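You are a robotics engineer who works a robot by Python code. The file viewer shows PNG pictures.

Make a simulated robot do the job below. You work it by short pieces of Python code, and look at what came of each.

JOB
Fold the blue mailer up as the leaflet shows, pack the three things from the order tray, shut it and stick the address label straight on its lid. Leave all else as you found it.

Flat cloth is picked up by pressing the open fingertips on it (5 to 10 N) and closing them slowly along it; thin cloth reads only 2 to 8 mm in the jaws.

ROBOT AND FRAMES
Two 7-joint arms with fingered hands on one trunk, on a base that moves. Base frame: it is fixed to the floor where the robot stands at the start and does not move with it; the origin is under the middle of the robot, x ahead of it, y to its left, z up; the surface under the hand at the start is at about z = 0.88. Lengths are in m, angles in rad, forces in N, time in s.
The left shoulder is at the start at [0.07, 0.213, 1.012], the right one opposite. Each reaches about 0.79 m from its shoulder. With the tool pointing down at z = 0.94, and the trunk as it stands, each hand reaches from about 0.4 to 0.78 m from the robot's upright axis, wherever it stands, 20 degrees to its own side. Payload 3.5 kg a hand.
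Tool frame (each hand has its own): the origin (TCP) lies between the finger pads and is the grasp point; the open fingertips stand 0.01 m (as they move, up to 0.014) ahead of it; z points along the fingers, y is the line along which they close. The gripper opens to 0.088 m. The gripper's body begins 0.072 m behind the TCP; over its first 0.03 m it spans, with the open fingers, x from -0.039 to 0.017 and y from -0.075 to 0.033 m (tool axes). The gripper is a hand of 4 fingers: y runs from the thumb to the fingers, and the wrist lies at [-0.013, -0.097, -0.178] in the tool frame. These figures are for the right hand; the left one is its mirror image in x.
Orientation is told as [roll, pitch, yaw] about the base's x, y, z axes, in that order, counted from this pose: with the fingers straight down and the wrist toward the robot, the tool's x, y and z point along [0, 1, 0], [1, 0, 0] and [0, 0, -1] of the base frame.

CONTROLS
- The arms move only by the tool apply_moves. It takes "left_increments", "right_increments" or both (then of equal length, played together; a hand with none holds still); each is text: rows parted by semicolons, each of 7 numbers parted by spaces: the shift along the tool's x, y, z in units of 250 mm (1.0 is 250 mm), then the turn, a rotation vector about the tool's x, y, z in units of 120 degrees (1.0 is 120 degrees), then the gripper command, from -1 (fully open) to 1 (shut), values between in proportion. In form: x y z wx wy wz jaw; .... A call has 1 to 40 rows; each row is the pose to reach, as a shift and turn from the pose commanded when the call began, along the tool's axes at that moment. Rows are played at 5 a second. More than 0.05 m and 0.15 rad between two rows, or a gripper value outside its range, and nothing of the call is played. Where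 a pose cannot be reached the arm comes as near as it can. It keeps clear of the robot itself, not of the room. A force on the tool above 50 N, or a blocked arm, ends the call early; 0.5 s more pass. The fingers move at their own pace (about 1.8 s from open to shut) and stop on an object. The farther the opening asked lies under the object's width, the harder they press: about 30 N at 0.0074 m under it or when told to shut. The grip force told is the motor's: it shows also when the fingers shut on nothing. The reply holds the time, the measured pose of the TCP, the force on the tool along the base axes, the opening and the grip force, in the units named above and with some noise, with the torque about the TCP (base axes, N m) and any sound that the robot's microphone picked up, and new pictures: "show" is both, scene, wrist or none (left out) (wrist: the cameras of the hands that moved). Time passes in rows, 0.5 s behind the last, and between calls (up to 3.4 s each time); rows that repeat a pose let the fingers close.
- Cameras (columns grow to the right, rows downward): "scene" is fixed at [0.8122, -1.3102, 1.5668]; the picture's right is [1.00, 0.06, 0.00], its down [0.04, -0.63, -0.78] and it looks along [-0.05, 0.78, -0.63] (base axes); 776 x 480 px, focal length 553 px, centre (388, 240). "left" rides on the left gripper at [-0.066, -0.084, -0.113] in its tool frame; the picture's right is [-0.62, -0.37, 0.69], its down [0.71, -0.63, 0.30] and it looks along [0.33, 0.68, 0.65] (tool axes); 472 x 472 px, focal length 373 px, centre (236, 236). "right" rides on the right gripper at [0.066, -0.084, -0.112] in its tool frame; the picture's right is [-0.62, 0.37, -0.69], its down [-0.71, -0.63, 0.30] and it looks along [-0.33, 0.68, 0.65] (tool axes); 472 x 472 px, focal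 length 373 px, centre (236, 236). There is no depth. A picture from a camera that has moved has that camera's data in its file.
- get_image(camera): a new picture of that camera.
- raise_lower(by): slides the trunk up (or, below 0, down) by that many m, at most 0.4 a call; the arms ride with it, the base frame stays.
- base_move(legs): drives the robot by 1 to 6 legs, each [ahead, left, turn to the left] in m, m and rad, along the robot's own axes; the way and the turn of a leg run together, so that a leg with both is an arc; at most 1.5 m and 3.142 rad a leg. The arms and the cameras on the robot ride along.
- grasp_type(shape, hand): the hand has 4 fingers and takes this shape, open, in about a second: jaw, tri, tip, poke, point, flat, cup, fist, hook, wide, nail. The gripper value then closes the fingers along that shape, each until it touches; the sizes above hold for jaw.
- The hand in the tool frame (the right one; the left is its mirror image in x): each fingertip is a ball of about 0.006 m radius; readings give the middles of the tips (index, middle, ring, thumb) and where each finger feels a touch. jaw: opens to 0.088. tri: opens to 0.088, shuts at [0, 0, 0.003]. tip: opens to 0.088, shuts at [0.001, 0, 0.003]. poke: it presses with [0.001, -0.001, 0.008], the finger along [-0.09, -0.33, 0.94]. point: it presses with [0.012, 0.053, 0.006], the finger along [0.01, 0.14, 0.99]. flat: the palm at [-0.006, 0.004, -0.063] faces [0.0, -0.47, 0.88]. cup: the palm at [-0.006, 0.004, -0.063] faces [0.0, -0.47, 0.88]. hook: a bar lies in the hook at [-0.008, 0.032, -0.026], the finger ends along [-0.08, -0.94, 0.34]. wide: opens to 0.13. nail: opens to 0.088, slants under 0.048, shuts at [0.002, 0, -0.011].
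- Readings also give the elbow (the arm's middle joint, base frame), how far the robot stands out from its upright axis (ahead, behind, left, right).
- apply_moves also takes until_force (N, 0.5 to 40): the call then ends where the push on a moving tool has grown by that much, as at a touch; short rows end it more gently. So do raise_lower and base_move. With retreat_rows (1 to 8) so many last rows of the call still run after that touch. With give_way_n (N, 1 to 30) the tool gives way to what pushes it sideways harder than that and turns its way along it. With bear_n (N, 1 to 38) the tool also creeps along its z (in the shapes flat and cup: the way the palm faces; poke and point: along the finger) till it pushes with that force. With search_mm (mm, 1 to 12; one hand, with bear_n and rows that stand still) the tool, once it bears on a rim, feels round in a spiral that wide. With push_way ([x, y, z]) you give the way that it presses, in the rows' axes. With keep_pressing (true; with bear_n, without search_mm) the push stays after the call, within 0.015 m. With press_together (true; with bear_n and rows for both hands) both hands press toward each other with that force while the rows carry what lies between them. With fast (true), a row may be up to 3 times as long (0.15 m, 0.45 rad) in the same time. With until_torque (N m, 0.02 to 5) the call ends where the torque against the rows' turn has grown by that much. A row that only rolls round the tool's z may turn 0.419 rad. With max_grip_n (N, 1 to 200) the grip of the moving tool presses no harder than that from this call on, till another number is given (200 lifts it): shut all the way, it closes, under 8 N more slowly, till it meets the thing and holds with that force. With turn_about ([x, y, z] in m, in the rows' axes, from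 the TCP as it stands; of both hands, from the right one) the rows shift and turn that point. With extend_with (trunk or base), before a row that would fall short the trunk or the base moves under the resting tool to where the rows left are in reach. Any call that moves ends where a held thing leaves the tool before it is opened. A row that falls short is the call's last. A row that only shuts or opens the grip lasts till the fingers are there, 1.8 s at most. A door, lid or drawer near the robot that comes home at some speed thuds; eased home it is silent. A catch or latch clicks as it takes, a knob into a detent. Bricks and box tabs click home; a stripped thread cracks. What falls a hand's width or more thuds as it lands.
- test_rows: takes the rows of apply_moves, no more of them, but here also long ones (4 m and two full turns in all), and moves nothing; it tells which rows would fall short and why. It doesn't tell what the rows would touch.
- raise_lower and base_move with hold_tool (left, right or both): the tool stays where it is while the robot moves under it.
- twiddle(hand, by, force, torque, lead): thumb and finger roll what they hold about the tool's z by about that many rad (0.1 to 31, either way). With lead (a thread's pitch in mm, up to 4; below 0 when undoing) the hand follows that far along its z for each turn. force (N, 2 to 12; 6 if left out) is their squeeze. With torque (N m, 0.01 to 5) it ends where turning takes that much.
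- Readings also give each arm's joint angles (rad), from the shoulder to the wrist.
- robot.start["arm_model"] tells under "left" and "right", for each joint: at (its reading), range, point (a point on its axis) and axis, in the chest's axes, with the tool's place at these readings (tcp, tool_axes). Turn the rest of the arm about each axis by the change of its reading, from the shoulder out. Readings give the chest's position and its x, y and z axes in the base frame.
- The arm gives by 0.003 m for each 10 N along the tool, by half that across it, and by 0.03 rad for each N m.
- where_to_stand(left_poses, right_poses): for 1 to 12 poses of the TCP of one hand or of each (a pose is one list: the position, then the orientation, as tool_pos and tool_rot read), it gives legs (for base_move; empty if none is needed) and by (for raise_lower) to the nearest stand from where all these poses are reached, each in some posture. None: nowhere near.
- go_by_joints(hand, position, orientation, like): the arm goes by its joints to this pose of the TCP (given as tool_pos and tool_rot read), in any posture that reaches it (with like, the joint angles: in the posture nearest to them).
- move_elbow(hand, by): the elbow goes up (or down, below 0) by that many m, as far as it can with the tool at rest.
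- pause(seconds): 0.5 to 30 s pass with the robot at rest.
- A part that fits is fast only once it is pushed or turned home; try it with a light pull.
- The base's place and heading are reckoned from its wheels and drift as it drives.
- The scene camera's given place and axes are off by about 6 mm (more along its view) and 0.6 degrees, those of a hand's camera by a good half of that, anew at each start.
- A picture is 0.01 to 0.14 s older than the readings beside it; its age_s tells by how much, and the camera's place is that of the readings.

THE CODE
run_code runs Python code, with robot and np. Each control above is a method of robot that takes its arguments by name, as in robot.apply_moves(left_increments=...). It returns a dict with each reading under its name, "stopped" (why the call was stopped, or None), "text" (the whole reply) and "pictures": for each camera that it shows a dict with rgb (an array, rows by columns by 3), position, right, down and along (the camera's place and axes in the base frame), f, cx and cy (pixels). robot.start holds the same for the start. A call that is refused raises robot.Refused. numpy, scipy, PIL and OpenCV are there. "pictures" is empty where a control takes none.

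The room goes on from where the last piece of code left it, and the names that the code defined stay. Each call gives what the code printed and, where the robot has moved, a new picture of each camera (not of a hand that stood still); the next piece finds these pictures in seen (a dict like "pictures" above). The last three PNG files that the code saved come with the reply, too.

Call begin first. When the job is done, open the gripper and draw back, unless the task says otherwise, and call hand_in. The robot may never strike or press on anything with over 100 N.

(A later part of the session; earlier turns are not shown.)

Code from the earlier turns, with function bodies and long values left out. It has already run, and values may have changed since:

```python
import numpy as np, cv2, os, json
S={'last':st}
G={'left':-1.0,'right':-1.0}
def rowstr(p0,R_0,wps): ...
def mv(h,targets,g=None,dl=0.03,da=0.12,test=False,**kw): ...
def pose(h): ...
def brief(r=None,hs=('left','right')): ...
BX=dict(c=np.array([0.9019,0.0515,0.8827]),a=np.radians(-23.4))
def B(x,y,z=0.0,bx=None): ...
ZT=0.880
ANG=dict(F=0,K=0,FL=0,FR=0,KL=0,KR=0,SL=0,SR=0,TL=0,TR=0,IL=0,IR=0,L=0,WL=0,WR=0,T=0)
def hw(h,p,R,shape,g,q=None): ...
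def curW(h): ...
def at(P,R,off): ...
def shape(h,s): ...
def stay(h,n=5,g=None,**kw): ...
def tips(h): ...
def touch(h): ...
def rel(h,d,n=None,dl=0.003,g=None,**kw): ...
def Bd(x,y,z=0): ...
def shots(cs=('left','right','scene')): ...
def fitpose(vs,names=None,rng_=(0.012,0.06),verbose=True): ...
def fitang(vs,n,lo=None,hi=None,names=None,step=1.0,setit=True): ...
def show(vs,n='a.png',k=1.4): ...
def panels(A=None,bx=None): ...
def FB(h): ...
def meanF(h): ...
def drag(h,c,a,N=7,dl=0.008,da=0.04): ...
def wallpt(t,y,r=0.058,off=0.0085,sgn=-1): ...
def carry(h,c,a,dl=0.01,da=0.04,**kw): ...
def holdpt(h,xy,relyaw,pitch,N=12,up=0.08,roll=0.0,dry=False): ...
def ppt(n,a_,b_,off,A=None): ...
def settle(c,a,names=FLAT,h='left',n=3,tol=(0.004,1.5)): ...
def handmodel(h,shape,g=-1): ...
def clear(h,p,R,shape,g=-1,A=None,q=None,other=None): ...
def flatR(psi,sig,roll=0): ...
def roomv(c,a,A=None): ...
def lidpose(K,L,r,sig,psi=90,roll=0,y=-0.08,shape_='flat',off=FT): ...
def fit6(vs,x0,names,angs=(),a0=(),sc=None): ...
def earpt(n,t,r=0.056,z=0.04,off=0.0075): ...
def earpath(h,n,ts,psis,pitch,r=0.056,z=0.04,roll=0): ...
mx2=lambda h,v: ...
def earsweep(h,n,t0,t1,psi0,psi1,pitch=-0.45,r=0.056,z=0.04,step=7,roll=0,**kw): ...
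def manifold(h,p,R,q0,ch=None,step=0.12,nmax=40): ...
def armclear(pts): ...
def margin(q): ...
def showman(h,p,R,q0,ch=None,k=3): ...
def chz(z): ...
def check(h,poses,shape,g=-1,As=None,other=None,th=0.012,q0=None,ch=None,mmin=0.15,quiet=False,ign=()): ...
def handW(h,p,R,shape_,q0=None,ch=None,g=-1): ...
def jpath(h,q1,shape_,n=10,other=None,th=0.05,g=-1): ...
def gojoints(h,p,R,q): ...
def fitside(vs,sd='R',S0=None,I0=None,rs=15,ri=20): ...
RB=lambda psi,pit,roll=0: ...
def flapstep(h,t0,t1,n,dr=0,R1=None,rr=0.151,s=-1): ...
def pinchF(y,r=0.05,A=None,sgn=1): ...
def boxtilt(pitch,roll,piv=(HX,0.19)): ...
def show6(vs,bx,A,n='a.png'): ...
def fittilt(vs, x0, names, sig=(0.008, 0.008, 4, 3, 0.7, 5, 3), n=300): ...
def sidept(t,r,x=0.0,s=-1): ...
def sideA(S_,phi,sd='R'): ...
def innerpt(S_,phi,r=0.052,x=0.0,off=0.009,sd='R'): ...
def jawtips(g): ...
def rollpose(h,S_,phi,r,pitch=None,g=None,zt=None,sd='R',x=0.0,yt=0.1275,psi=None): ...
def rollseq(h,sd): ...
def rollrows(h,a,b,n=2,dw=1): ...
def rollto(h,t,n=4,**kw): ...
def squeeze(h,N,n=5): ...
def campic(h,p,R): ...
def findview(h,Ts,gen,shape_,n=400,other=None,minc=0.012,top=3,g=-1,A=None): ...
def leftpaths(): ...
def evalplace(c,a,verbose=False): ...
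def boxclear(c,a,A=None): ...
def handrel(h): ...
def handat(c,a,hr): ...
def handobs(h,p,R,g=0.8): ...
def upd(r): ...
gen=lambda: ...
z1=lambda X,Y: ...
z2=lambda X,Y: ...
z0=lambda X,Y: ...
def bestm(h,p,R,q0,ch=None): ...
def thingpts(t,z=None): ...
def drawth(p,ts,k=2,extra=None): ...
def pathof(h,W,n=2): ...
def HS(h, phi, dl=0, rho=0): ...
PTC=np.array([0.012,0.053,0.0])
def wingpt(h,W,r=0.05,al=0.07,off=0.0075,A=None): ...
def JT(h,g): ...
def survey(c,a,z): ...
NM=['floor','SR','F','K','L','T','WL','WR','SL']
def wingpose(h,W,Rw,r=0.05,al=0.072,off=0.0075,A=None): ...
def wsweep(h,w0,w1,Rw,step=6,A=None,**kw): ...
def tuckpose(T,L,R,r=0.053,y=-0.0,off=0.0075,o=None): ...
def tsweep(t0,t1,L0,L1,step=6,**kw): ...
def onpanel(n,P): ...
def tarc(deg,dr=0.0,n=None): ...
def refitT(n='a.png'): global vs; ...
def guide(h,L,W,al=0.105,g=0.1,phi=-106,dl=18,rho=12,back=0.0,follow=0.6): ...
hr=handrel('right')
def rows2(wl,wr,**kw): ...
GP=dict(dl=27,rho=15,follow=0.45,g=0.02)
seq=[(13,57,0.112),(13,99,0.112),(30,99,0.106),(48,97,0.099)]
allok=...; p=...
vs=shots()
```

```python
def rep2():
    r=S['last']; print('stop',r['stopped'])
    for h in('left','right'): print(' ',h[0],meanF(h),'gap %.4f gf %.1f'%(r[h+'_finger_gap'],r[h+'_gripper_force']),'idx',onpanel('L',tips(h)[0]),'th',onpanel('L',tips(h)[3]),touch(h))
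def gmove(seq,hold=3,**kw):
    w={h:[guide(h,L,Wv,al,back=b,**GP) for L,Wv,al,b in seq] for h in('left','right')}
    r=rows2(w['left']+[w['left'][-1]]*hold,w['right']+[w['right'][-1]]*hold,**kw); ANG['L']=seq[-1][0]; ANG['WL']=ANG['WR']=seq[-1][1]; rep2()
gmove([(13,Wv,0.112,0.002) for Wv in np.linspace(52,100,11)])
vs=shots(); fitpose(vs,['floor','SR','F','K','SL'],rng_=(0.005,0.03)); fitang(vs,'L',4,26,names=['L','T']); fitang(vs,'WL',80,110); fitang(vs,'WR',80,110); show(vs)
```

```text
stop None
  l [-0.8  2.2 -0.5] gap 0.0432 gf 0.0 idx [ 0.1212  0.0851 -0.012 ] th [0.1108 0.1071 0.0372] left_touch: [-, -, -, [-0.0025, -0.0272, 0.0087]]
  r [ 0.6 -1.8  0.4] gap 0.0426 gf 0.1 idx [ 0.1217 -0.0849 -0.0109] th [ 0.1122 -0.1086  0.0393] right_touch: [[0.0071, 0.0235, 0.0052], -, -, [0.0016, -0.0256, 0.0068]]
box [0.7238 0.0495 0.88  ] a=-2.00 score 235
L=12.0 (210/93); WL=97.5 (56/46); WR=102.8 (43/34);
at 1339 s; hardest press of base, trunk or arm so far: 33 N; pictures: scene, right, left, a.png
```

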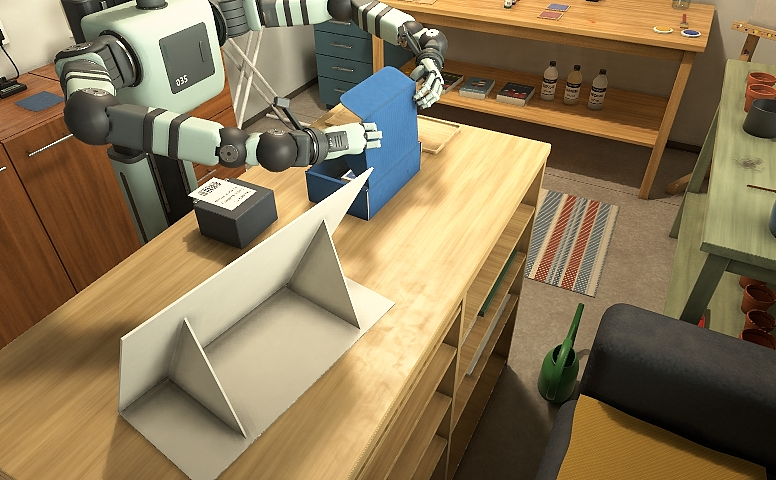

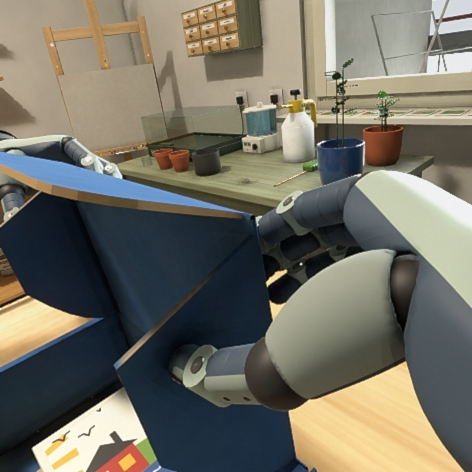

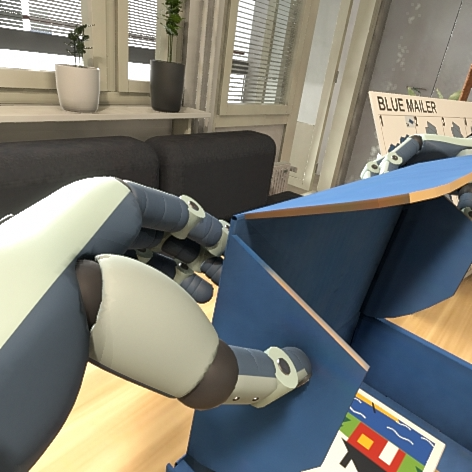

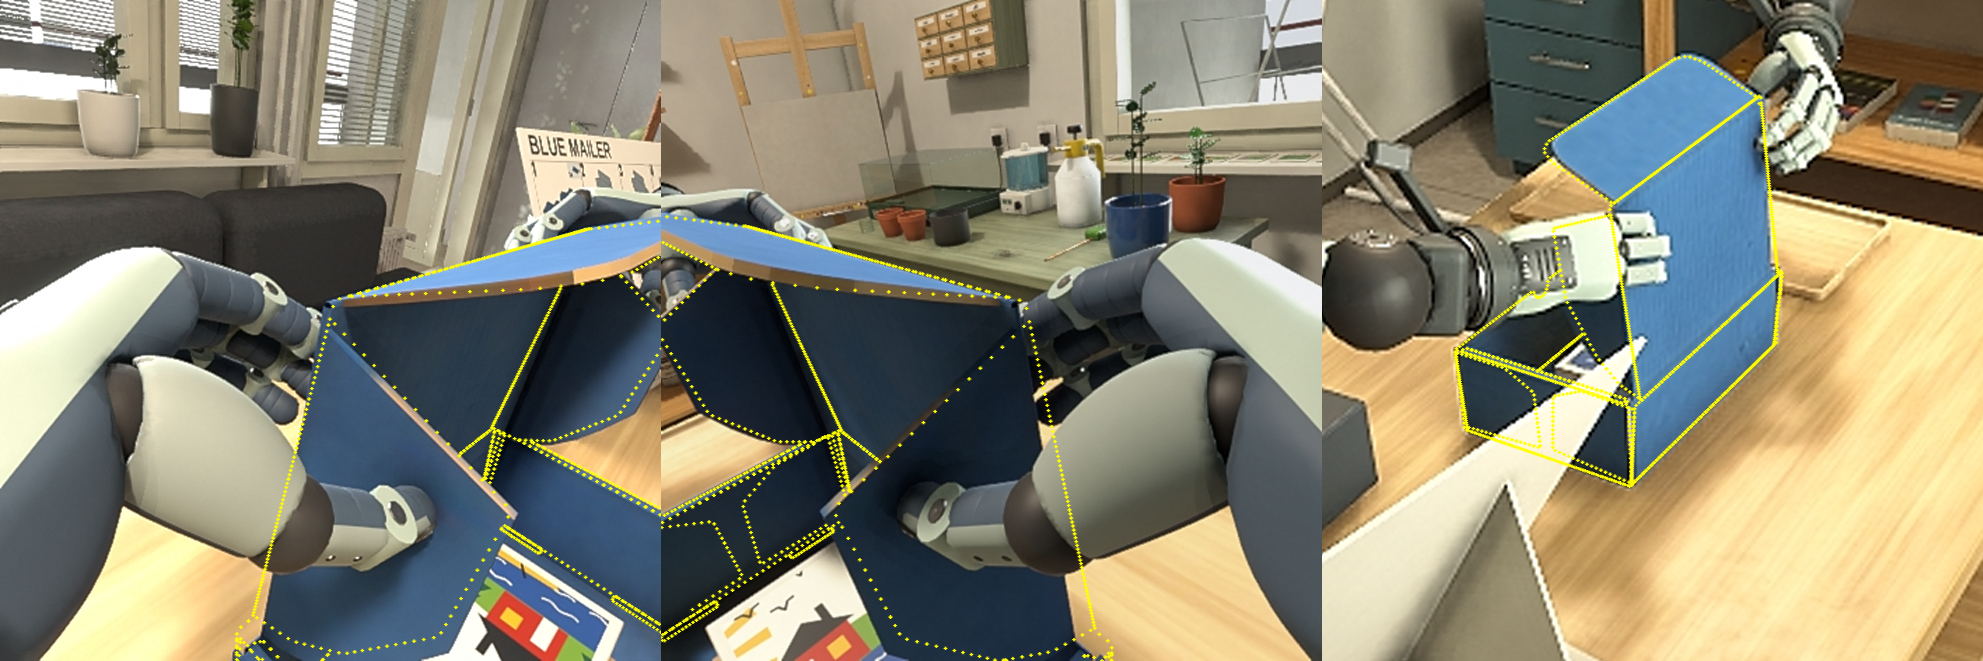

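```python
BX['c']=np.array([0.7215,0.055,ZT]); BX['a']=np.radians(-2.1)
n=8; gmove([(13+(31-13)*s,99.5,0.112-0.007*s,0.002) for s in np.arange(1,n+1)/n])
vs=shots(); old=dict(BX); fitpose([vs[2]],['floor','SR','F','K','SL'],rng_=(0.006,0.03)); BX.update(old); fitang(vs,'L',14,40,names=['L','T']); show(vs)
```

```text
stop None
  l [0.7 1.3 1.7] gap 0.0438 gf 0.1 idx [ 0.1068  0.0861 -0.0112] th [0.1052 0.1096 0.0393] left_touch: [[-0.0058, 0.0241, 0.0057], -, -, [-0.0022, -0.0264, 0.0082]]
  r [-0.4 -1.3  1.1] gap 0.0435 gf 0.1 idx [ 0.1051 -0.0852 -0.0106] th [ 0.1047 -0.1091  0.0403] right_touch: [-, -, -, [0.0, -0.0258, 0.0074]]
box [0.7262 0.0456 0.88  ] a=-2.00 score 133
L=26.8 (186/78);
at 1341 s; hardest press of base, trunk or arm so far: 33 N; pictures: scene, right, left, a.png
```

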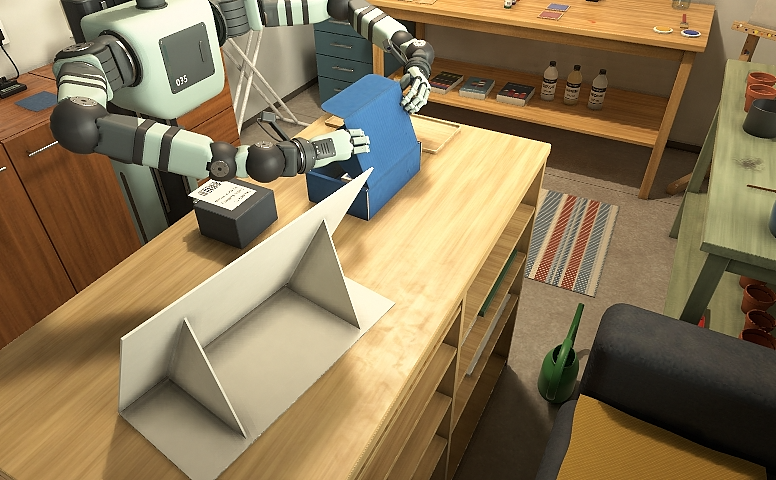

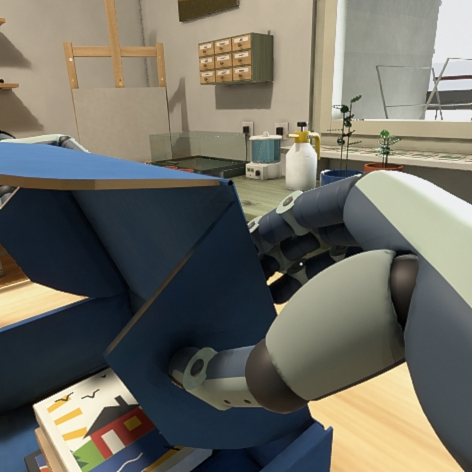

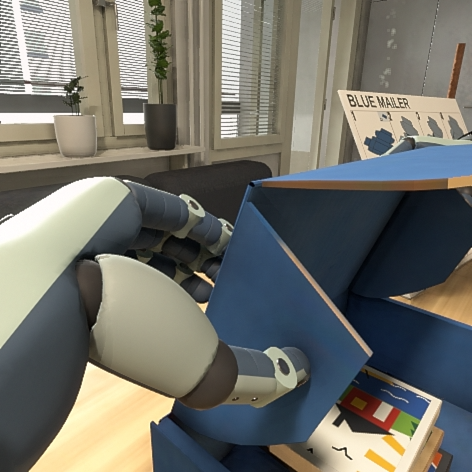

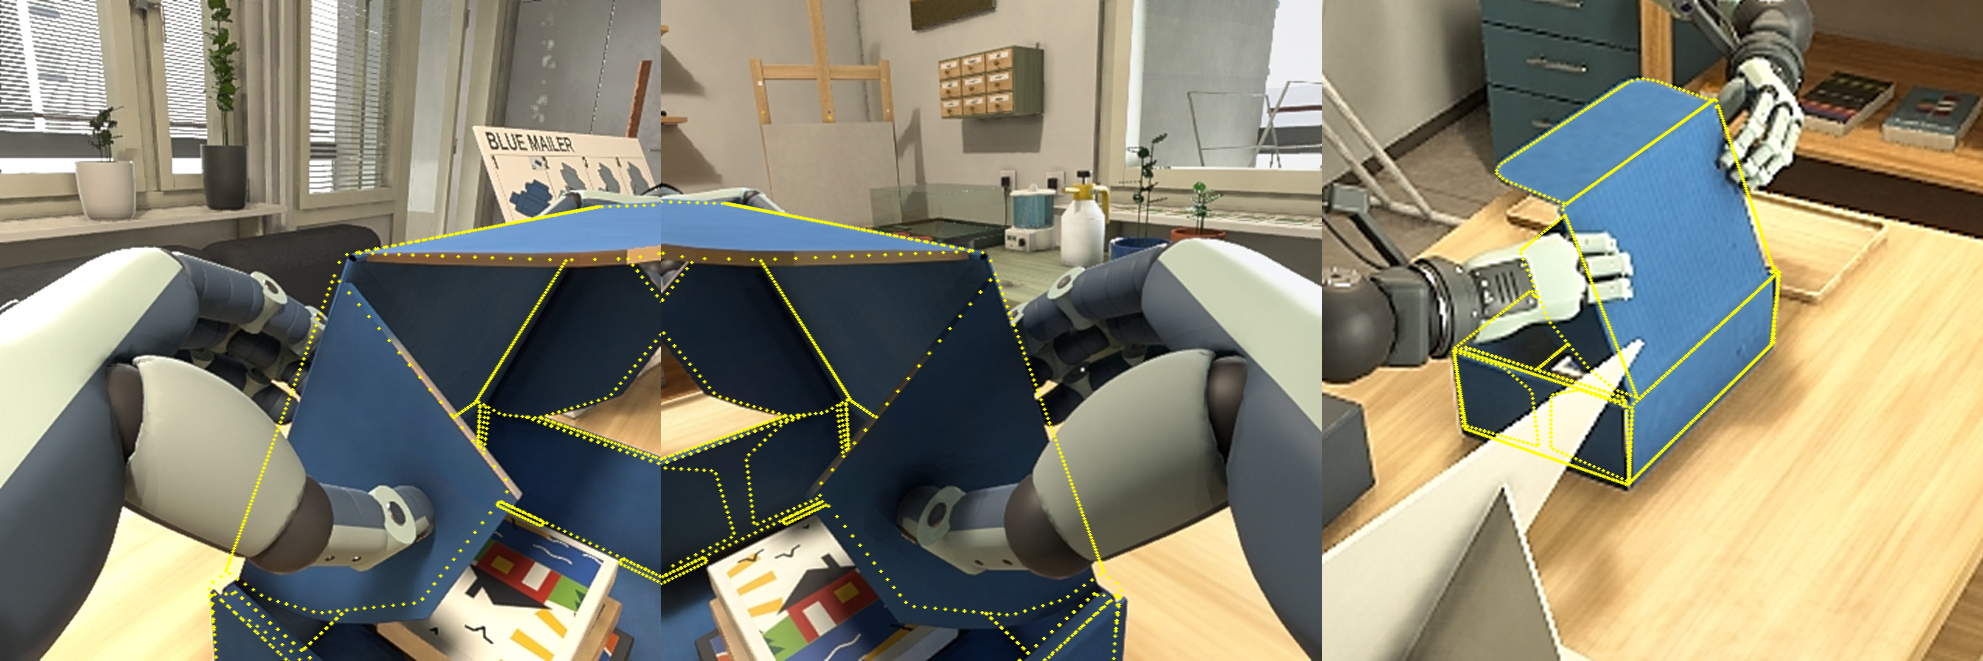

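```python
ok=check('right',[guide('right',L,97,0.1,back=0.002,**GP) for L in(45,55)],'jaw',quiet=True); print(ok)
if ok:
    n=9; gmove([(31+(55-31)*s,99.5-2.5*s,0.105-0.006*s,0.002) for s in np.arange(1,n+1)/n])
    vs=shots(); fitang(vs,'L',38,60,names=['L','T']); show(vs); brief()
```

```text
True
stop None
  l [0.4 0.7 3.6] gap 0.0434 gf 0.0 idx [ 0.0899  0.0857 -0.0111] th [0.0998 0.108  0.0379] left_touch: [[-0.0053, 0.0226, 0.0053], [0.0101, 0.0242, 0.0058], -, [-0.0017, -0.0267, 0.0071]]
  r [-0.6 -1.4  0.6] gap 0.0438 gf 0.1 idx [ 0.0877 -0.0847 -0.0129] th [ 0.0992 -0.1086  0.0379] right_touch: [-, -, -, [0.0019, -0.0268, 0.0073]]
L=49.0 (195/80); t=1344.8 stop=None
 L p=[0.7276, 0.155, 1.0055] rpy=[-0.937, -0.538, -0.489] F=[0.7, 0.9, 4.0] gap=0.0434 gf=0.0 q=[1.55, 0.9, 1.16, 1.38, -0.35, -0.71, -0.8]
 R p=[0.722, -0.0456, 1.0052] rpy=[0.944, -0.536, 0.419] F=[-0.9, -1.8, -0.4] gap=0.0438 gf=0.1 q=[1.61, 0.83, 1.07, 1.55, -0.38, -0.4, -0.8]
  > left_mean force: [0.7, 0.44, 3.58]
  > left_touch: [[-0.0053, 0.0226, 0.0053], [0.0101, 0.0242, 0.0058], -, [-0.0017, -0.0267, 0.0071]]
  > right_mean force: [-1.15, -1.03, 0.56]
  > right_touch: [-, -, -, [0.0019, -0.0268, 0.0073]]
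at 1345 s; hardest press of base, trunk or arm so far: 33 N; pictures: scene, right, left, a.png
```

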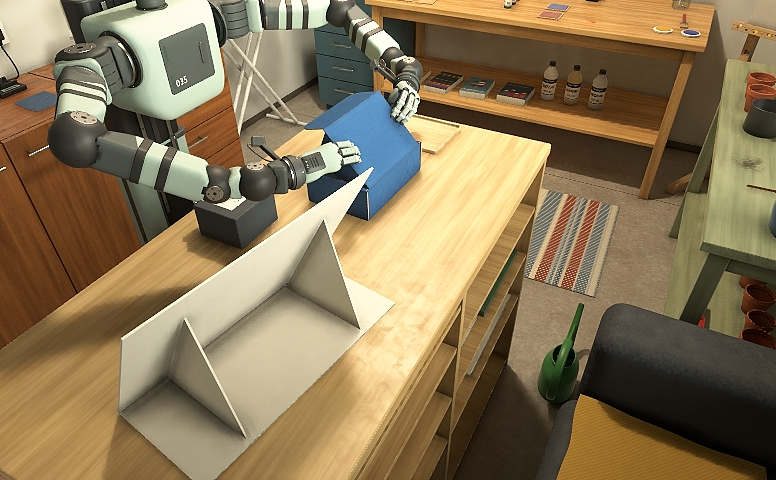

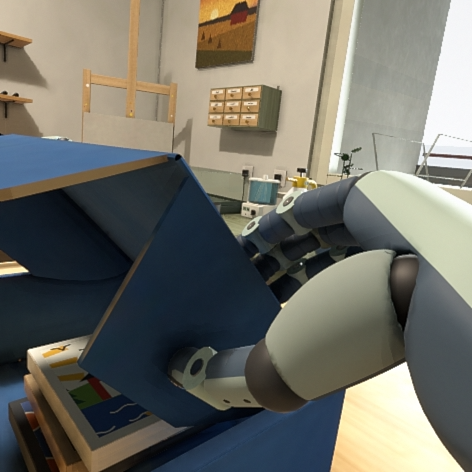

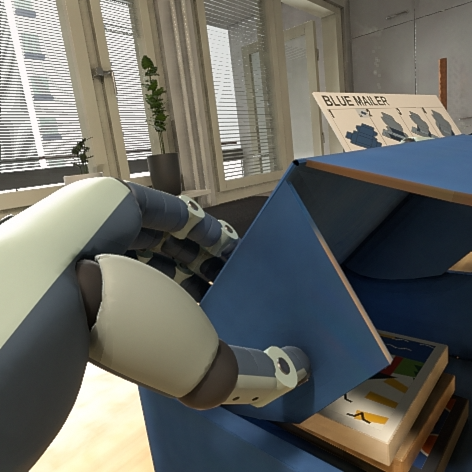

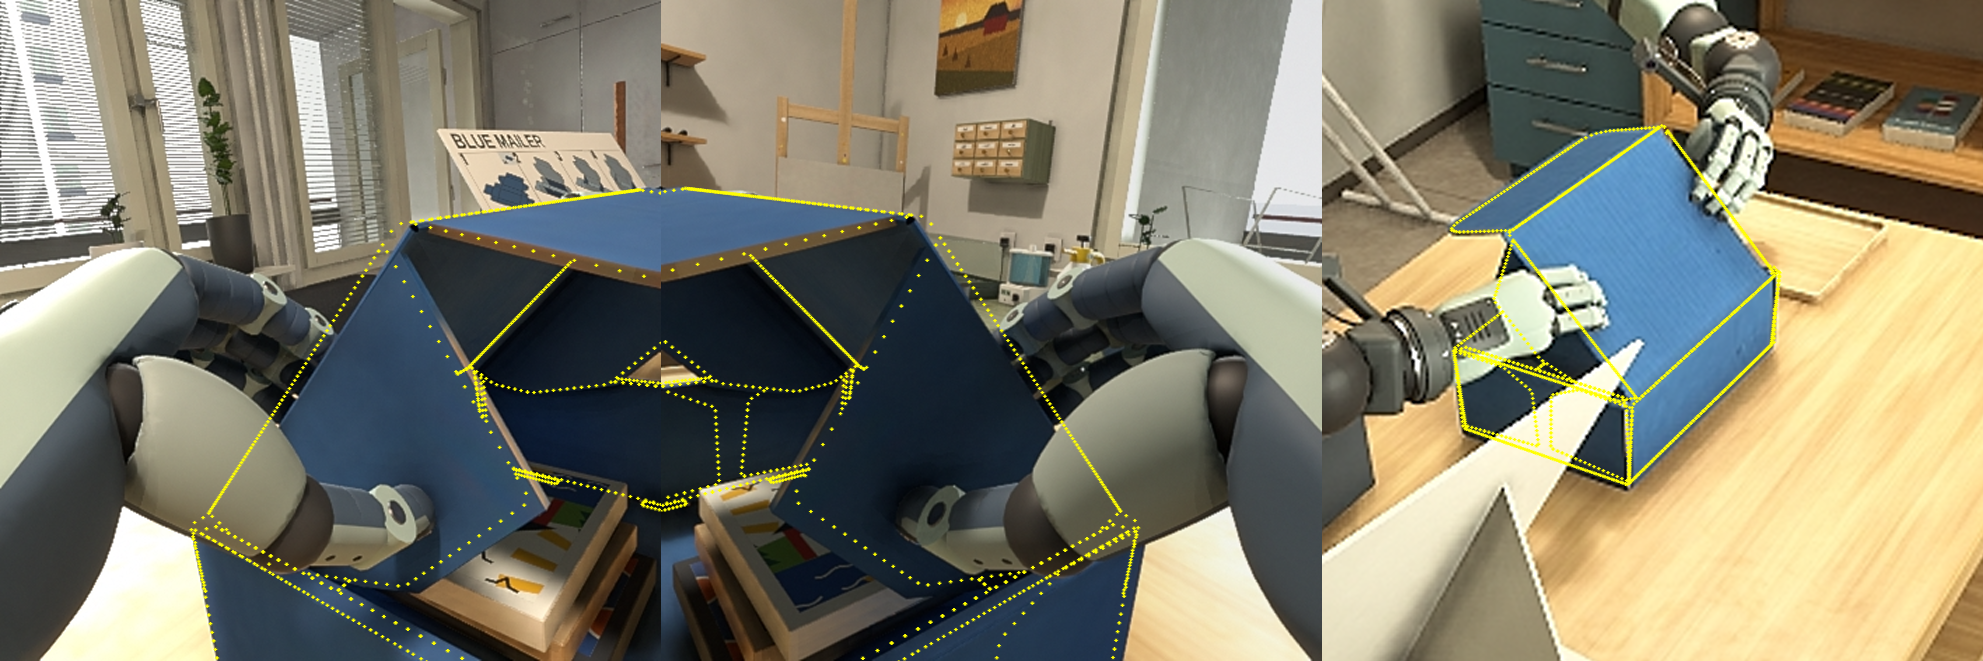

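```python
gmove([(55+2*s,97-9*s,0.099,0.002) for s in np.arange(1,5)/4])
p,R=pose('right'); (O,Rl),_=panels()['L']
W=[(p-Rl[:,2]*0.006+Bd(0,-0.012,0),R),(p+Bd(0,-0.05,0.03),R),(p+Bd(-0.03,-0.06,0.09),R)]
if check('right',pathof('right',W,2),'jaw',quiet=True):
    mv('right',W,dl=0.01); stay('right',2)
vs=shots(); fitpose(vs,['floor','SR','F','K','SL'],rng_=(0.005,0.03)); fitang(vs,'L',38,62,names=['L','T']); fitang(vs,'WR',75,100); show(vs); print(meanF('left'),touch('left'))
```

```text
stop None
  l [ 1.2 -0.8  2.8] gap 0.0429 gf 0.0 idx [ 0.0858  0.0932 -0.0113] th [0.0966 0.1167 0.0367] left_touch: [[-0.0051, 0.0222, 0.0055], [0.01, 0.0229, 0.0052], -, [-0.0027, -0.0301, 0.0092]]
  r [-0.2 -0.5  0.1] gap 0.0430 gf 0.0 idx [ 0.0867 -0.0907 -0.0136] th [ 0.099  -0.1147  0.0357] right_touch: [-, -, -, [0.0036, -0.0291, 0.0084]]
box [0.7228 0.0516 0.88  ] a=-2.08 score 197
L=52.0 (181/89); WR=99.2 (60/57); [ 1.  -0.4  1.8] left_touch: [[-0.0053, 0.0221, 0.0051], [0.0096, 0.0229, 0.0051], -, -]
at 1351 s; hardest press of base, trunk or arm so far: 33 N; pictures: scene, right, left, a.png
```

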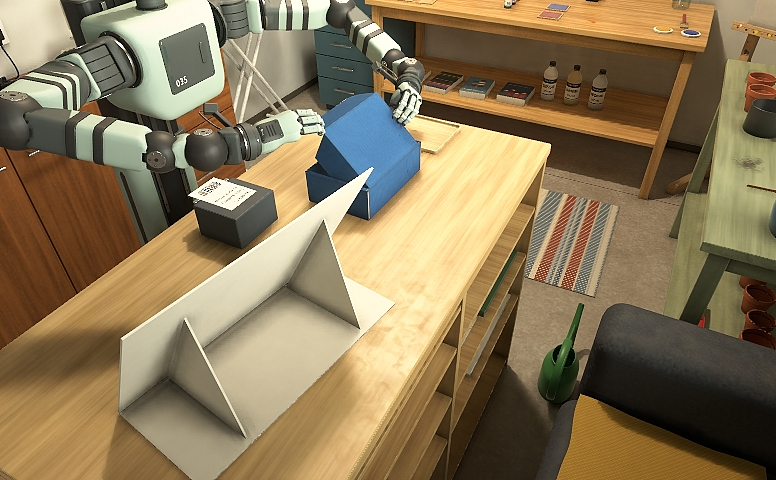

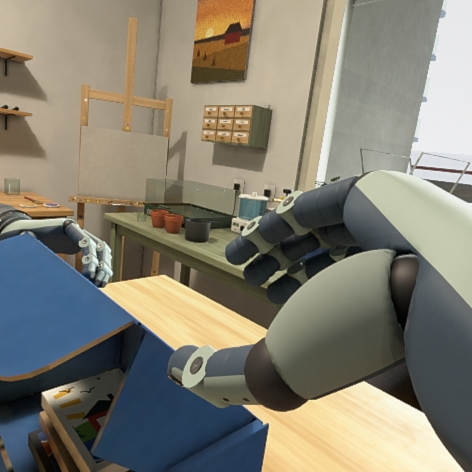

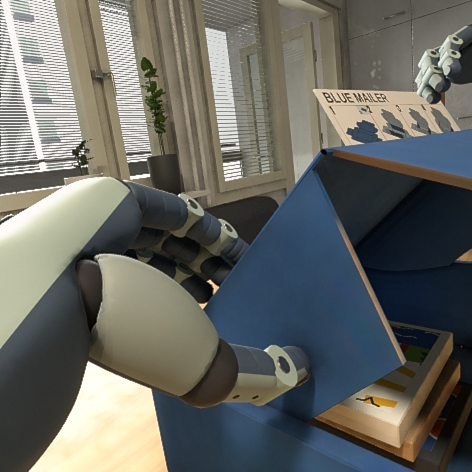

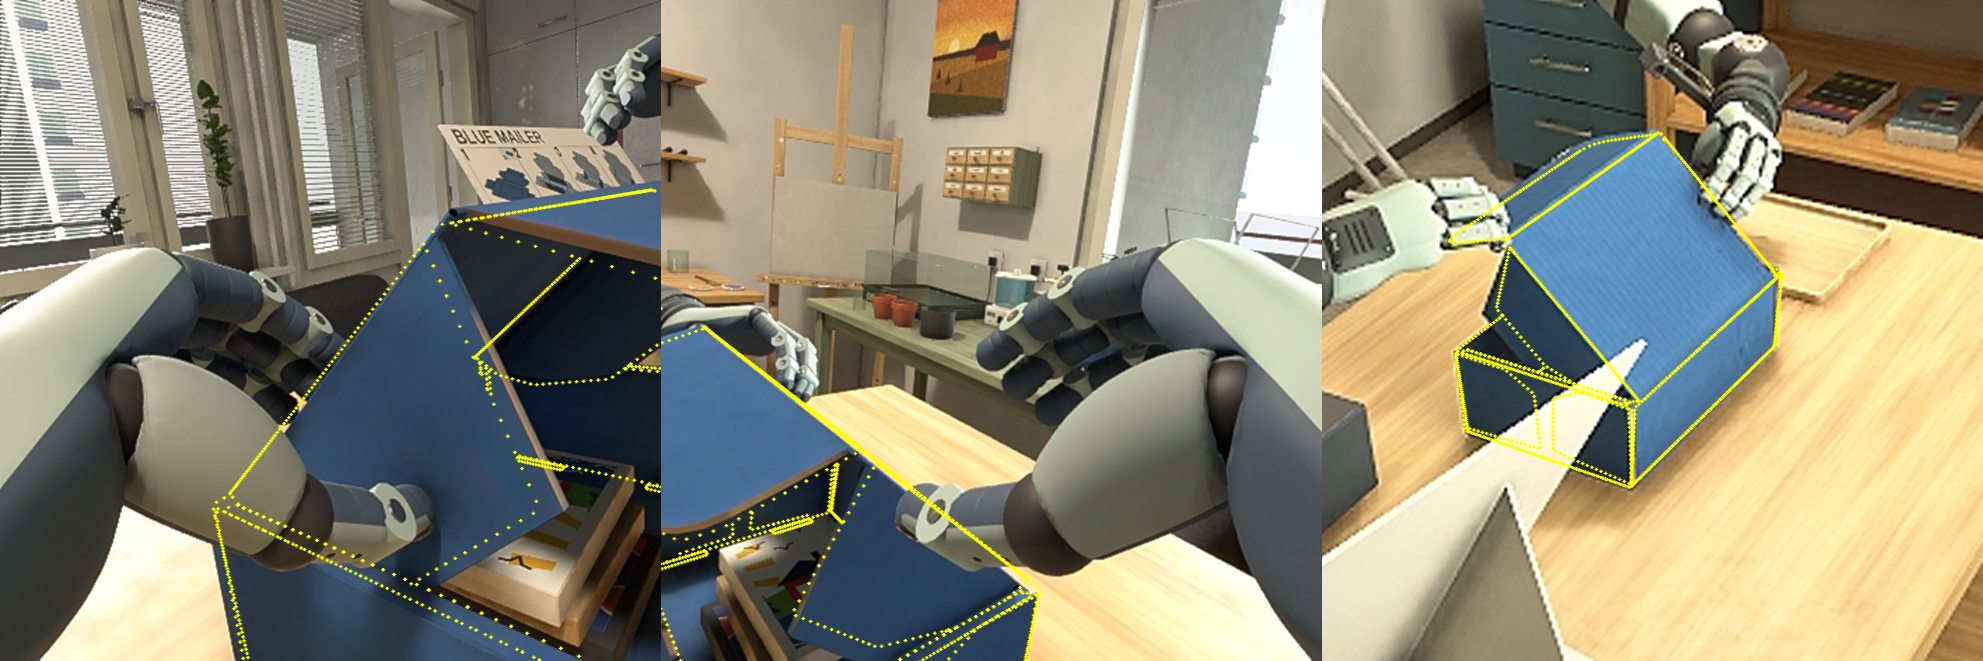

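```python
BX['c']=np.array([0.7215,0.0545,ZT]); ANG.update(L=51,WL=90,WR=90,T=61)
def thpose(L,T,r,pit,g=-0.65,y=-0.003,off=0.0075):
    p,R=at(ppt('T',r,y,-off,{'L':L,'T':T}),RB(0,pit),jawtips(g)[1]); return p,R,g
def fclear(t,L):
    (O,Rl),_=panels({'L':L})['L']; f=t[0]+t[1]@jawtips(t[2])[0]; return np.round((f-O)@Rl,3)
tseq=[(51,55,0.05),(54,72,0.048),(58,85,0.046),(63,95,0.043),(66,99,0.041),(73,100,0.034),(80,99,0.02)]
for pit in(-0.1,-0.25):
    print(pit,[fclear(thpose(L,T,r,pit),L)[[0,2]].tolist() for L,T,r in tseq])
for pitb,yb,psi in[(0.55,0.03,-10),(0.5,0.04,-25)]:
    bs=at(B(0.0905,yb,0.062),RB(psi,pitb),mx2('left',PTC)); print('backstop',pitb,yb,psi)
    check('left',[bs,bs],'point',As=[{'L':45},{'L':70}],th=0.02,q0=np.array([2.2,0.3,0.5,1.4,0.3,-0.6,-0.6])); oL=hw('left',bs[0],bs[1],'point',-1,check.q)
    check('right',[thpose(L,T,r,-0.15) for L,T,r in tseq],'jaw',As=[{'L':L,'T':max(T,61)} for L,T,r in tseq],other=oL,th=0.025,q0=np.array([2.3,0.2,1.0,1.9,0.9,0.1,-0.1]))
```

```text
-0.1 [[0.129, -0.026], [0.113, -0.017], [0.099, -0.011], [0.086, -0.006], [0.081, -0.005], [0.076, -0.003], [0.075, -0.007]]
-0.25 [[0.139, -0.034], [0.123, -0.025], [0.108, -0.02], [0.094, -0.016], [0.089, -0.015], [0.083, -0.013], [0.08, -0.018]]
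backstop 0.55 0.03 -10
0 ok   [1.9, -0.2, 0.2, 0.5, 0.3, -1.2, -0.3] m0.19 arm/table 248 thumb/L:-5 index/K:3 mid/L:4 index/L:10 thumb/K:11 mid/K:15
1 ok   [1.9, -0.2, 0.1, 0.6, 0.2, -1.2, -0.2] m0.19 arm/table 251 index/K:3 thumb/L:8 index/L:10 thumb/K:11 mid/L:14 mid/K:15
0 ok   [2.4, -0.1, 1.1, 1.6, 1.1, 0.0, 0.1] m0.34 arm/disp 260 cam/o.arm:-31 thumb/T:5 mid/o.cam:6 index/o.cam:11 palm/o.cam:15 wrist/o.arm:16 arm/o.arm:17 index/L:22 mid/L:22 palm/o.arm:24
1 ok   [2.3, -0.1, 1.0, 1.7, 1.1, 0.1, 0.2] m0.33 arm/disp 258 cam/o.arm:-12 thumb/T:0 mid/L:12 index/L:12 wrist/o.arm:13 arm/o.arm:15 mid/o.cam:18 palm/o.cam:18 index/o.cam:20
2 ok   [2.3, -0.1, 1.0, 1.7, 1.1, 0.1, 0.2] m0.33 arm/disp 255 thumb/T:0 cam/o.arm:6 mid/L:6 index/L:6 wrist/o.arm:15 arm/o.arm:16
3 ok   [2.3, -0.1, 1.0, 1.6, 1.1, 0.2, 0.2] m0.32 arm/table 248 thumb/T:0 index/L:2 mid/L:2 thumb/L:17 arm/o.arm:17 wrist/o.arm:19 cam/o.arm:22
4 ok   [2.2, -0.1, 1.0, 1.6, 1.1, 0.2, 0.2] m0.32 arm/table 240 thumb/T:0 index/L:1 mid/L:1 thumb/L:12 arm/o.arm:17 wrist/o.arm:21
5 ok   [2.2, -0.1, 1.0, 1.7, 1.1, 0.2, 0.2] m0.31 arm/table 228 index/L:-1 mid/L:-1 thumb/T:0 thumb/L:6 arm/o.arm:16 thumb/F:18
6 ok   [2.2, -0.1, 1.0, 1.7, 1.1, 0.2, 0.2] m0.31 arm/table 223 thumb/T:0 mid/L:3 index/L:3 thumb/L:3 thumb/F:13 arm/o.arm:16
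backstop 0.5 0.04 -25
0 ok   [1.9, -0.2, 0.2, 0.6, 0.3, -1.1, -0.6] m0.25 arm/table 250 thumb/L:-6 index/K:4 mid/L:7 index/L:9 thumb/K:11 mid/K:16
1 ok   [1.9, -0.2, 0.2, 0.6, 0.3, -1.1, -0.6] m0.25 arm/table 250 index/K:4 thumb/L:6 index/L:9 thumb/K:11 mid/L:16 mid/K:16
0 ok   [2.4, -0.1, 1.1, 1.6, 1.1, 0.0, 0.1] m0.34 arm/disp 260 cam/o.arm:-19 index/o.cam:-11 palm/o.cam:-1 mid/o.cam:3 thumb/T:5 index/L:22 mid/L:22
1 ok   [2.3, -0.1, 1.0, 1.7, 1.1, 0.1, 0.2] m0.33 arm/disp 258 cam/o.arm:-1 index/o.cam:-1 thumb/T:0 palm/o.cam:1 mid/o.cam:10 mid/L:12 index/L:12
2 ok   [2.3, -0.1, 1.0, 1.7, 1.1, 0.1, 0.2] m0.33 arm/disp 255 thumb/T:0 mid/L:6 index/L:6 index/o.cam:11 palm/o.cam:12 cam/o.arm:16 mid/o.cam:22
3 ok   [2.3, -0.1, 1.0, 1.6, 1.1, 0.2, 0.2] m0.32 arm/table 248 thumb/T:0 index/L:2 mid/L:2 thumb/L:17 palm/o.cam:22 index/o.cam:24
4 ok   [2.2, -0.1, 1.0, 1.6, 1.1, 0.2, 0.2] m0.32 arm/table 240 thumb/T:0 index/L:1 mid/L:1 thumb/L:12
5 ok   [2.2, -0.1, 1.0, 1.7, 1.1, 0.2, 0.2] m0.31 arm/table 228 index/L:-1 mid/L:-1 thumb/T:0 thumb/L:6 thumb/F:18
6 ok   [2.2, -0.1, 1.0, 1.7, 1.1, 0.2, 0.2] m0.31 arm/table 223 thumb/T:0 mid/L:3 index/L:3 thumb/L:3 thumb/F:13
at 1351 s; hardest press of base, trunk or arm so far: 33 N; pictures: none, as the robot has not moved
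```

```python
IDX=lambda h,g: mx2(h,[0.005,jawtips(g)[0][1]-0.002,0.003])
Rb=HS('left',-114,33,0); bs=at(B(0.0895,0.084,0.058),Rb,IDX('left',-0.8))+(-0.8,)
print(check('left',[bs,bs],'jaw',As=[{'L':45},{'L':90,'T':90}],th=0.02)); oL=hw('left',bs[0],bs[1],'jaw',-0.8,check.q)
YT=0.03
check('right',[thpose(L,T,r,-0.15,y=YT) for L,T,r in tseq],'jaw',As=[{'L':L,'T':max(T,61)} for L,T,r in tseq],other=oL,th=0.025,q0=np.array([2.3,0.2,1.0,1.9,0.9,0.1,-0.1]))
t0=thpose(51,55,0.05,-0.15,y=YT); p,R=pose('right')
W=[(p+Bd(-0.03,0.0,0.06),R),(t0[0]+Bd(-0.02,-0.05,0.06),t0[1],-0.65),(t0[0]+[0,0,0.02],t0[1],-0.65)]
print(check('right',pathof('right',W,3),'jaw',g=-0.65,other=curW('left'),th=0.03))
```

```text
0 ok   [1.5, 0.5, 1.1, 0.8, -0.0, -1.0, -0.5] m0.75 arm/tray 91 thumb/SL:-1 index/K:3 thumb/IL:5 thumb/KL:6 mid/K:7 index/L:10 index/WL:12 index/KL:13 thumb/FL:13 thumb/TL:13 mid/KL:15 index/SL:15 mid/L:18 mid/SL:18 thumb/WL:19 mid/WL:20
1 ok   [1.5, 0.5, 1.1, 0.8, -0.1, -1.0, -0.5] m0.75 arm/tray 91 thumb/SL:-1 index/K:3 thumb/IL:5 thumb/KL:6 mid/K:7 thumb/WL:9 index/L:10 index/WL:13 index/KL:13 thumb/FL:13 thumb/TL:13 mid/KL:15 index/SL:15 mid/L:18 mid/SL:18 mid/WL:19
True
0 ok   [2.4, -0.2, 1.1, 1.5, 1.1, -0.0, 0.1] m0.24 arm/disp 259 thumb/T:5 mid/L:22 index/L:22
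1 ok   [2.3, -0.2, 1.1, 1.5, 1.1, 0.0, 0.2] m0.23 arm/disp 256 thumb/T:0 mid/L:12 index/L:12
2 ok   [2.3, -0.2, 1.1, 1.5, 1.1, 0.1, 0.2] m0.23 arm/disp 253 thumb/T:0 index/L:6 mid/L:6
3 ok   [2.2, -0.2, 1.1, 1.5, 1.1, 0.1, 0.2] m0.22 arm/disp 247 thumb/T:0 index/L:2 mid/L:2 thumb/L:17
4 ok   [2.2, -0.2, 1.1, 1.5, 1.1, 0.1, 0.2] m0.22 arm/table 240 thumb/T:0 index/L:1 mid/L:1 thumb/L:12
5 ok   [2.2, -0.2, 1.0, 1.5, 1.1, 0.2, 0.2] m0.22 arm/table 228 index/L:-1 mid/L:-1 thumb/T:0 thumb/L:6 thumb/F:18
6 ok   [2.2, -0.2, 1.0, 1.5, 1.1, 0.2, 0.2] m0.22 arm/table 223 thumb/T:0 index/L:3 mid/L:3 thumb/L:3 thumb/F:13
0 ok   [2.0, 1.1, 1.0, 1.8, -0.2, -0.5, -0.7] m0.72 arm/disp 154 
1 ok   [2.0, 1.2, 1.1, 1.8, -0.1, -0.5, -0.7] m0.68 arm/disp 174 
2 ok   [2.0, 1.2, 1.1, 1.9, -0.0, -0.5, -0.7] m0.64 arm/disp 194 
3 ok   [2.2, 1.0, 1.2, 2.0, 0.5, -0.0, -0.5] m0.47 arm/disp 243 
4 ok   [2.3, 0.6, 1.3, 2.0, 0.9, 0.1, -0.2] m0.52 arm/disp 259 
5 ok   [2.5, 0.0, 1.1, 1.7, 1.1, -0.1, 0.1] m0.33 arm/disp 265 
6 ok   [2.5, -0.0, 1.1, 1.6, 1.1, -0.1, 0.1] m0.36 arm/disp 265 
7 ok   [2.4, -0.1, 1.1, 1.6, 1.1, -0.1, 0.1] m0.30 arm/disp 264 
8 ok   [2.4, -0.2, 1.1, 1.5, 1.1, -0.1, 0.1] m0.24 arm/disp 261 thumb/T:24
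True
at 1351 s; hardest press of base, trunk or arm so far: 33 N; pictures: none, as the robot has not moved
```

```python
def thpose(L,T,r,pit=-0.15,g=-0.65,y=0.03,off=0.0075,psi=6):
    p,R=at(ppt('T',r,y,-off,{'L':L,'T':T}),RB(psi,pit),jawtips(g)[1]); return p,R,g
t0=thpose(51,55,0.048); p,R=pose('right')
W=[(p+Bd(-0.03,0.0,0.06),R),(t0[0]+Bd(-0.02,-0.05,0.06),t0[1],-0.65),(t0[0]+[0,0,0.015],t0[1],-0.65)]
if check('right',pathof('right',W,3),'jaw',g=-0.65,other=curW('left'),quiet=True):
    mv('right',W,dl=0.02,da=0.1); stay('right',2)
    vs=shots(); fitpose(vs,['floor','SR','F','K','SL'],rng_=(0.005,0.03)); fitang(vs,'L',40,60,names=['L','T']); fitang(vs,'T',50,72); show(vs); brief()
    print(onpanel('T',tips('right')[3]))
```

```text
box [0.7168 0.0584 0.88  ] a=-2.07 score 152
L=51.2 (260/122); T=63.2 (118/104); t=1356.3 stop=None
 L p=[0.7293, 0.1661, 0.9999] rpy=[-0.93, -0.545, -0.496] F=[0.4, -0.6, 0.3] gap=0.0432 gf=0.0 q=[1.53, 0.9, 1.16, 1.34, -0.37, -0.74, -0.8]
 R p=[0.688, 0.0899, 1.0827] rpy=[0.002, -0.154, 0.071] F=[0.8, 0.6, 0.4] gap=0.0735 gf=0.1 q=[2.4, -0.1, 1.08, 1.56, 1.03, -0.03, 0.05]
  > left_mean force: [0.59, 0.1, 0.4]
  > left_touch: [-, [0.0104, 0.0233, 0.0049], -, -]
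  > right_mean force: [-0.36, 0.27, 0.3]
[ 0.0362  0.0256 -0.0287]
at 1356 s; hardest press of base, trunk or arm so far: 33 N; pictures: scene, right, a.png
```

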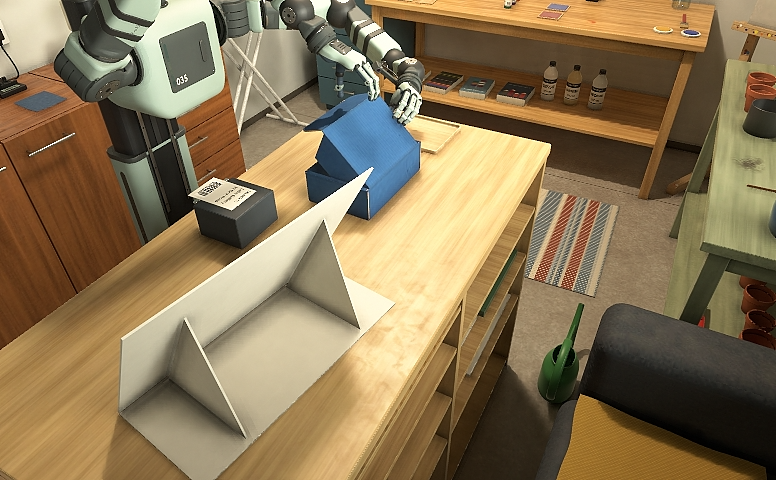

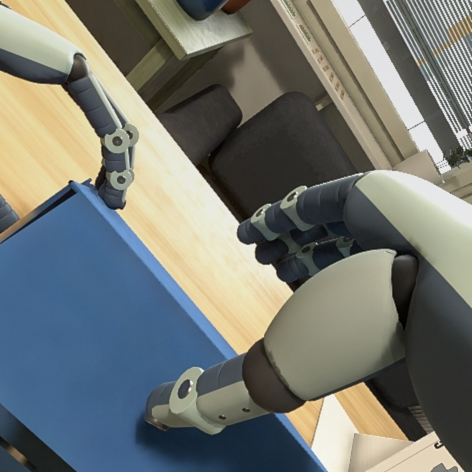

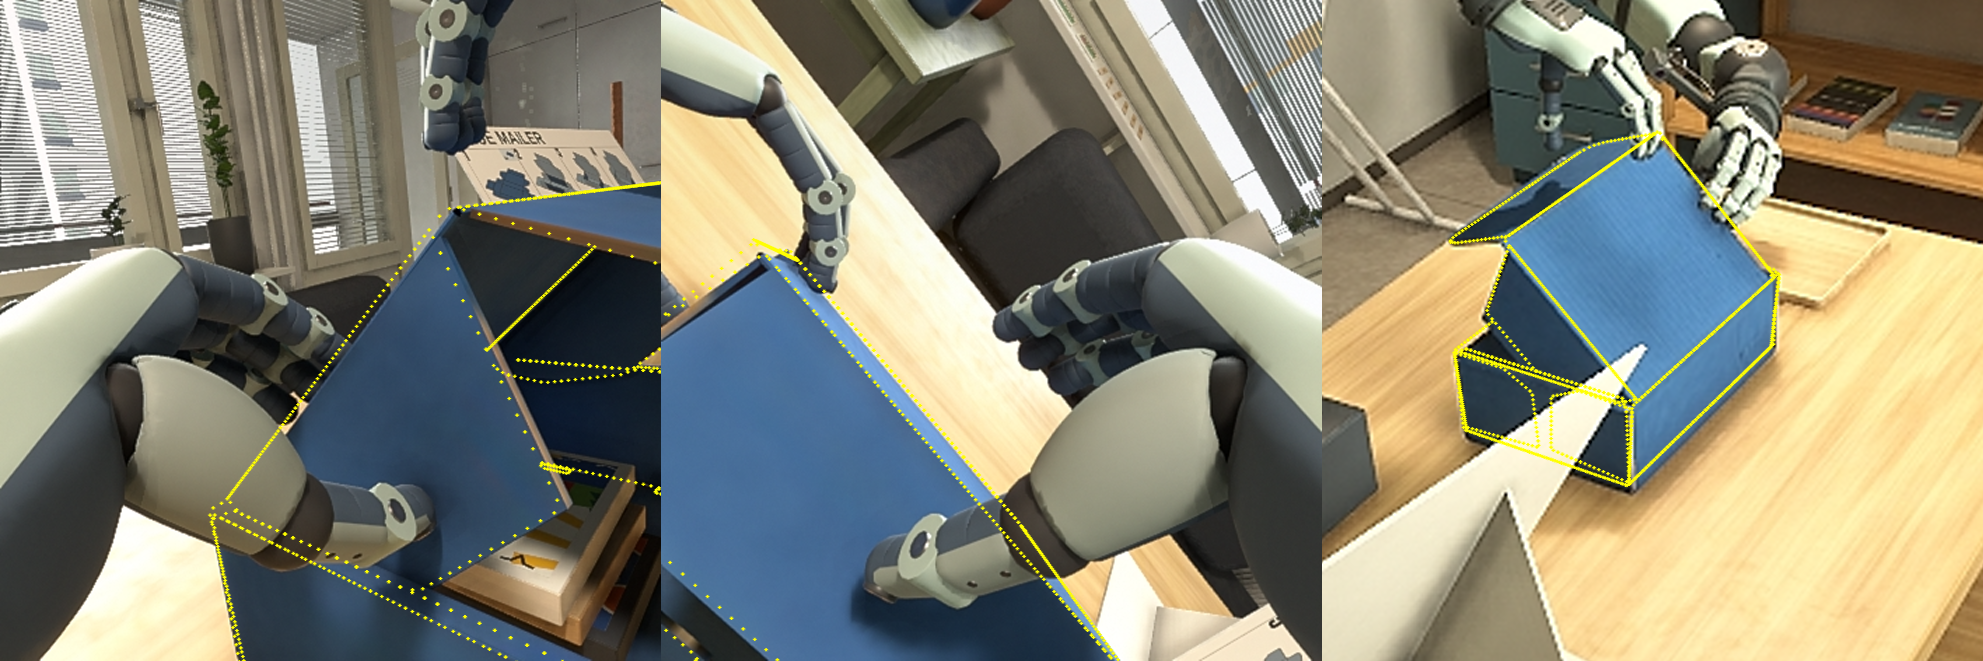

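```python
BX['c']=np.array([0.7215,0.0545,ZT]); BX['a']=np.radians(-2.1); ANG.update(L=51.5,T=62)
mv('right',[thpose(51.5,65,0.048)],dl=0.005); stay('right',3); print(meanF('right'),touch('right'),onpanel('T',tips('right')[3]))
Rb=HS('left',-118,33,0); bs=at(B(0.0895,0.084,0.058),Rb,IDX('left',-1))+(-1,)
p,R=pose('left'); (O,Rl),_=panels()['L']
W=[(p-Rl[:,2]*0.006+Bd(0,0.008,0),R),(p+Bd(0.01,0.05,0.015),R),(bs[0]+Bd(0.012,0.06,0.03),Rb,-1),(bs[0]+Bd(0.012,0.004,0),Rb,-1)]
ok=check('left',pathof('left',W,2),'jaw',g=-1,other=curW('right'),th=0.01)
if ok:
    mv('left',W[:2],dl=0.008); mv('left',W[2:3],dl=0.015,da=0.08); stay('left',3)
    vs=shots(); fitpose(vs,['floor','SR','F','K','SL'],rng_=(0.004,0.02)); fitang(vs,'K',80,95); fitang(vs,'L',40,60,names=['L','T']); fitang(vs,'T',55,75); show(vs); print(meanF('right'))
```

```text
[-0.1  0.5  1.4] right_touch: [-, -, -, [0.0001, -0.0423, 0.0078]] [ 0.0481  0.0304 -0.003 ]
0 ok   [1.5, 0.9, 1.2, 1.3, -0.4, -0.8, -0.8] m1.07 arm/tray 101 
1 ok   [1.5, 0.9, 1.1, 1.3, -0.4, -0.8, -0.8] m1.05 arm/tray 102 
2 ok   [1.5, 0.9, 1.1, 1.2, -0.4, -0.8, -0.7] m1.02 arm/tray 105 
3 ok   [1.5, 0.9, 1.1, 1.2, -0.5, -0.9, -0.7] m1.00 arm/tray 108 
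4 ok   [1.5, 0.7, 1.1, 0.9, -0.3, -1.1, -0.5] m0.83 arm/tray 121 
5 BAD e0.007 [1.5, 0.4, 1.1, 0.3, -0.0, -1.4, -0.6] m0.29 arm/tray 121 
6 BAD e0.001 [1.4, 0.3, 1.2, 0.2, -0.0, -1.4, -0.6] m0.16 arm/tray 106 
7 ok   [1.4, 0.4, 1.2, 0.4, -0.0, -1.3, -0.6] m0.32 arm/tray 91
at 1359 s; hardest press of base, trunk or arm so far: 33 N; pictures: scene, right
```

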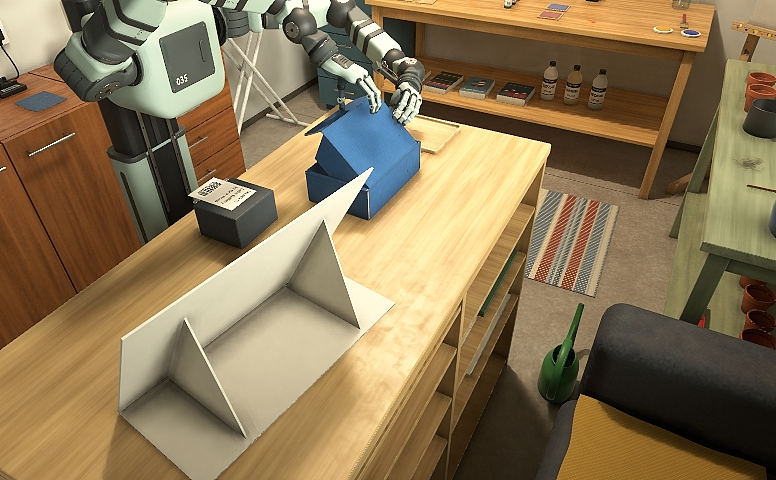

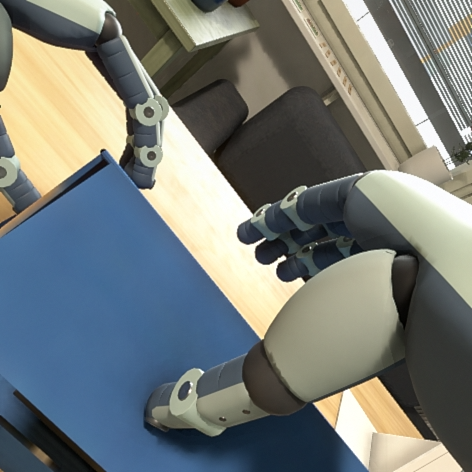

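```python
Rb=HS('left',-114,30,0); bs=at(B(0.0895,0.089,0.058),Rb,IDX('left',-1))+(-1,)
p,R=pose('left')
W=[(p-Rl[:,2]*0.006+Bd(0,0.008,0),R),(p+Bd(0.01,0.045,0.012),R),(bs[0]+Bd(0.008,0.042,0.025),Rb,-1),(bs[0]+Bd(0.008,0.004,0),Rb,-1)]
ok=check('left',pathof('left',W,2)+[bs],'jaw',g=-1,other=curW('right'),th=0.01)
if ok:
    mv('left',W[:2],dl=0.008); mv('left',W[2:3],dl=0.015,da=0.08); stay('left',3)
    vs=shots(); fitpose(vs,['floor','SR','F','K','SL'],rng_=(0.004,0.02)); fitang(vs,'K',80,95); fitang(vs,'L',40,60,names=['L','T']); fitang(vs,'T',55,78); show(vs); print(meanF('right'))
```

```text
0 ok   [1.5, 0.9, 1.2, 1.3, -0.4, -0.8, -0.8] m1.07 arm/tray 101 
1 ok   [1.5, 0.9, 1.1, 1.3, -0.4, -0.8, -0.8] m1.05 arm/tray 102 
2 ok   [1.5, 0.9, 1.1, 1.2, -0.4, -0.8, -0.7] m1.02 arm/tray 104 
3 ok   [1.5, 0.9, 1.1, 1.2, -0.5, -0.9, -0.7] m1.00 arm/tray 106 
4 ok   [1.5, 0.8, 1.1, 1.0, -0.3, -1.0, -0.5] m0.92 arm/tray 112 
5 ok   [1.5, 0.5, 1.1, 0.5, -0.1, -1.2, -0.4] m0.51 arm/tray 107 
6 ok   [1.5, 0.5, 1.1, 0.6, -0.1, -1.2, -0.4] m0.57 arm/tray 95 index/K:10
7 ok   [1.4, 0.5, 1.1, 0.6, -0.1, -1.1, -0.4] m0.60 arm/tray 82 
8 ok   [1.5, 0.5, 1.1, 0.7, -0.2, -1.1, -0.4] m0.71 arm/tray 82 index/K:3 mid/K:7 thumb/SL:8 index/L:9 index/KL:9
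box [0.7192 0.0581 0.88  ] a=-3.07 score 178
K=87.0 (118/63); L=51.5 (193/136); T=67.2 (65/56); [-0.7 -0.1  1.1]
at 1364 s; hardest press of base, trunk or arm so far: 33 N; pictures: scene, left, a.png
```

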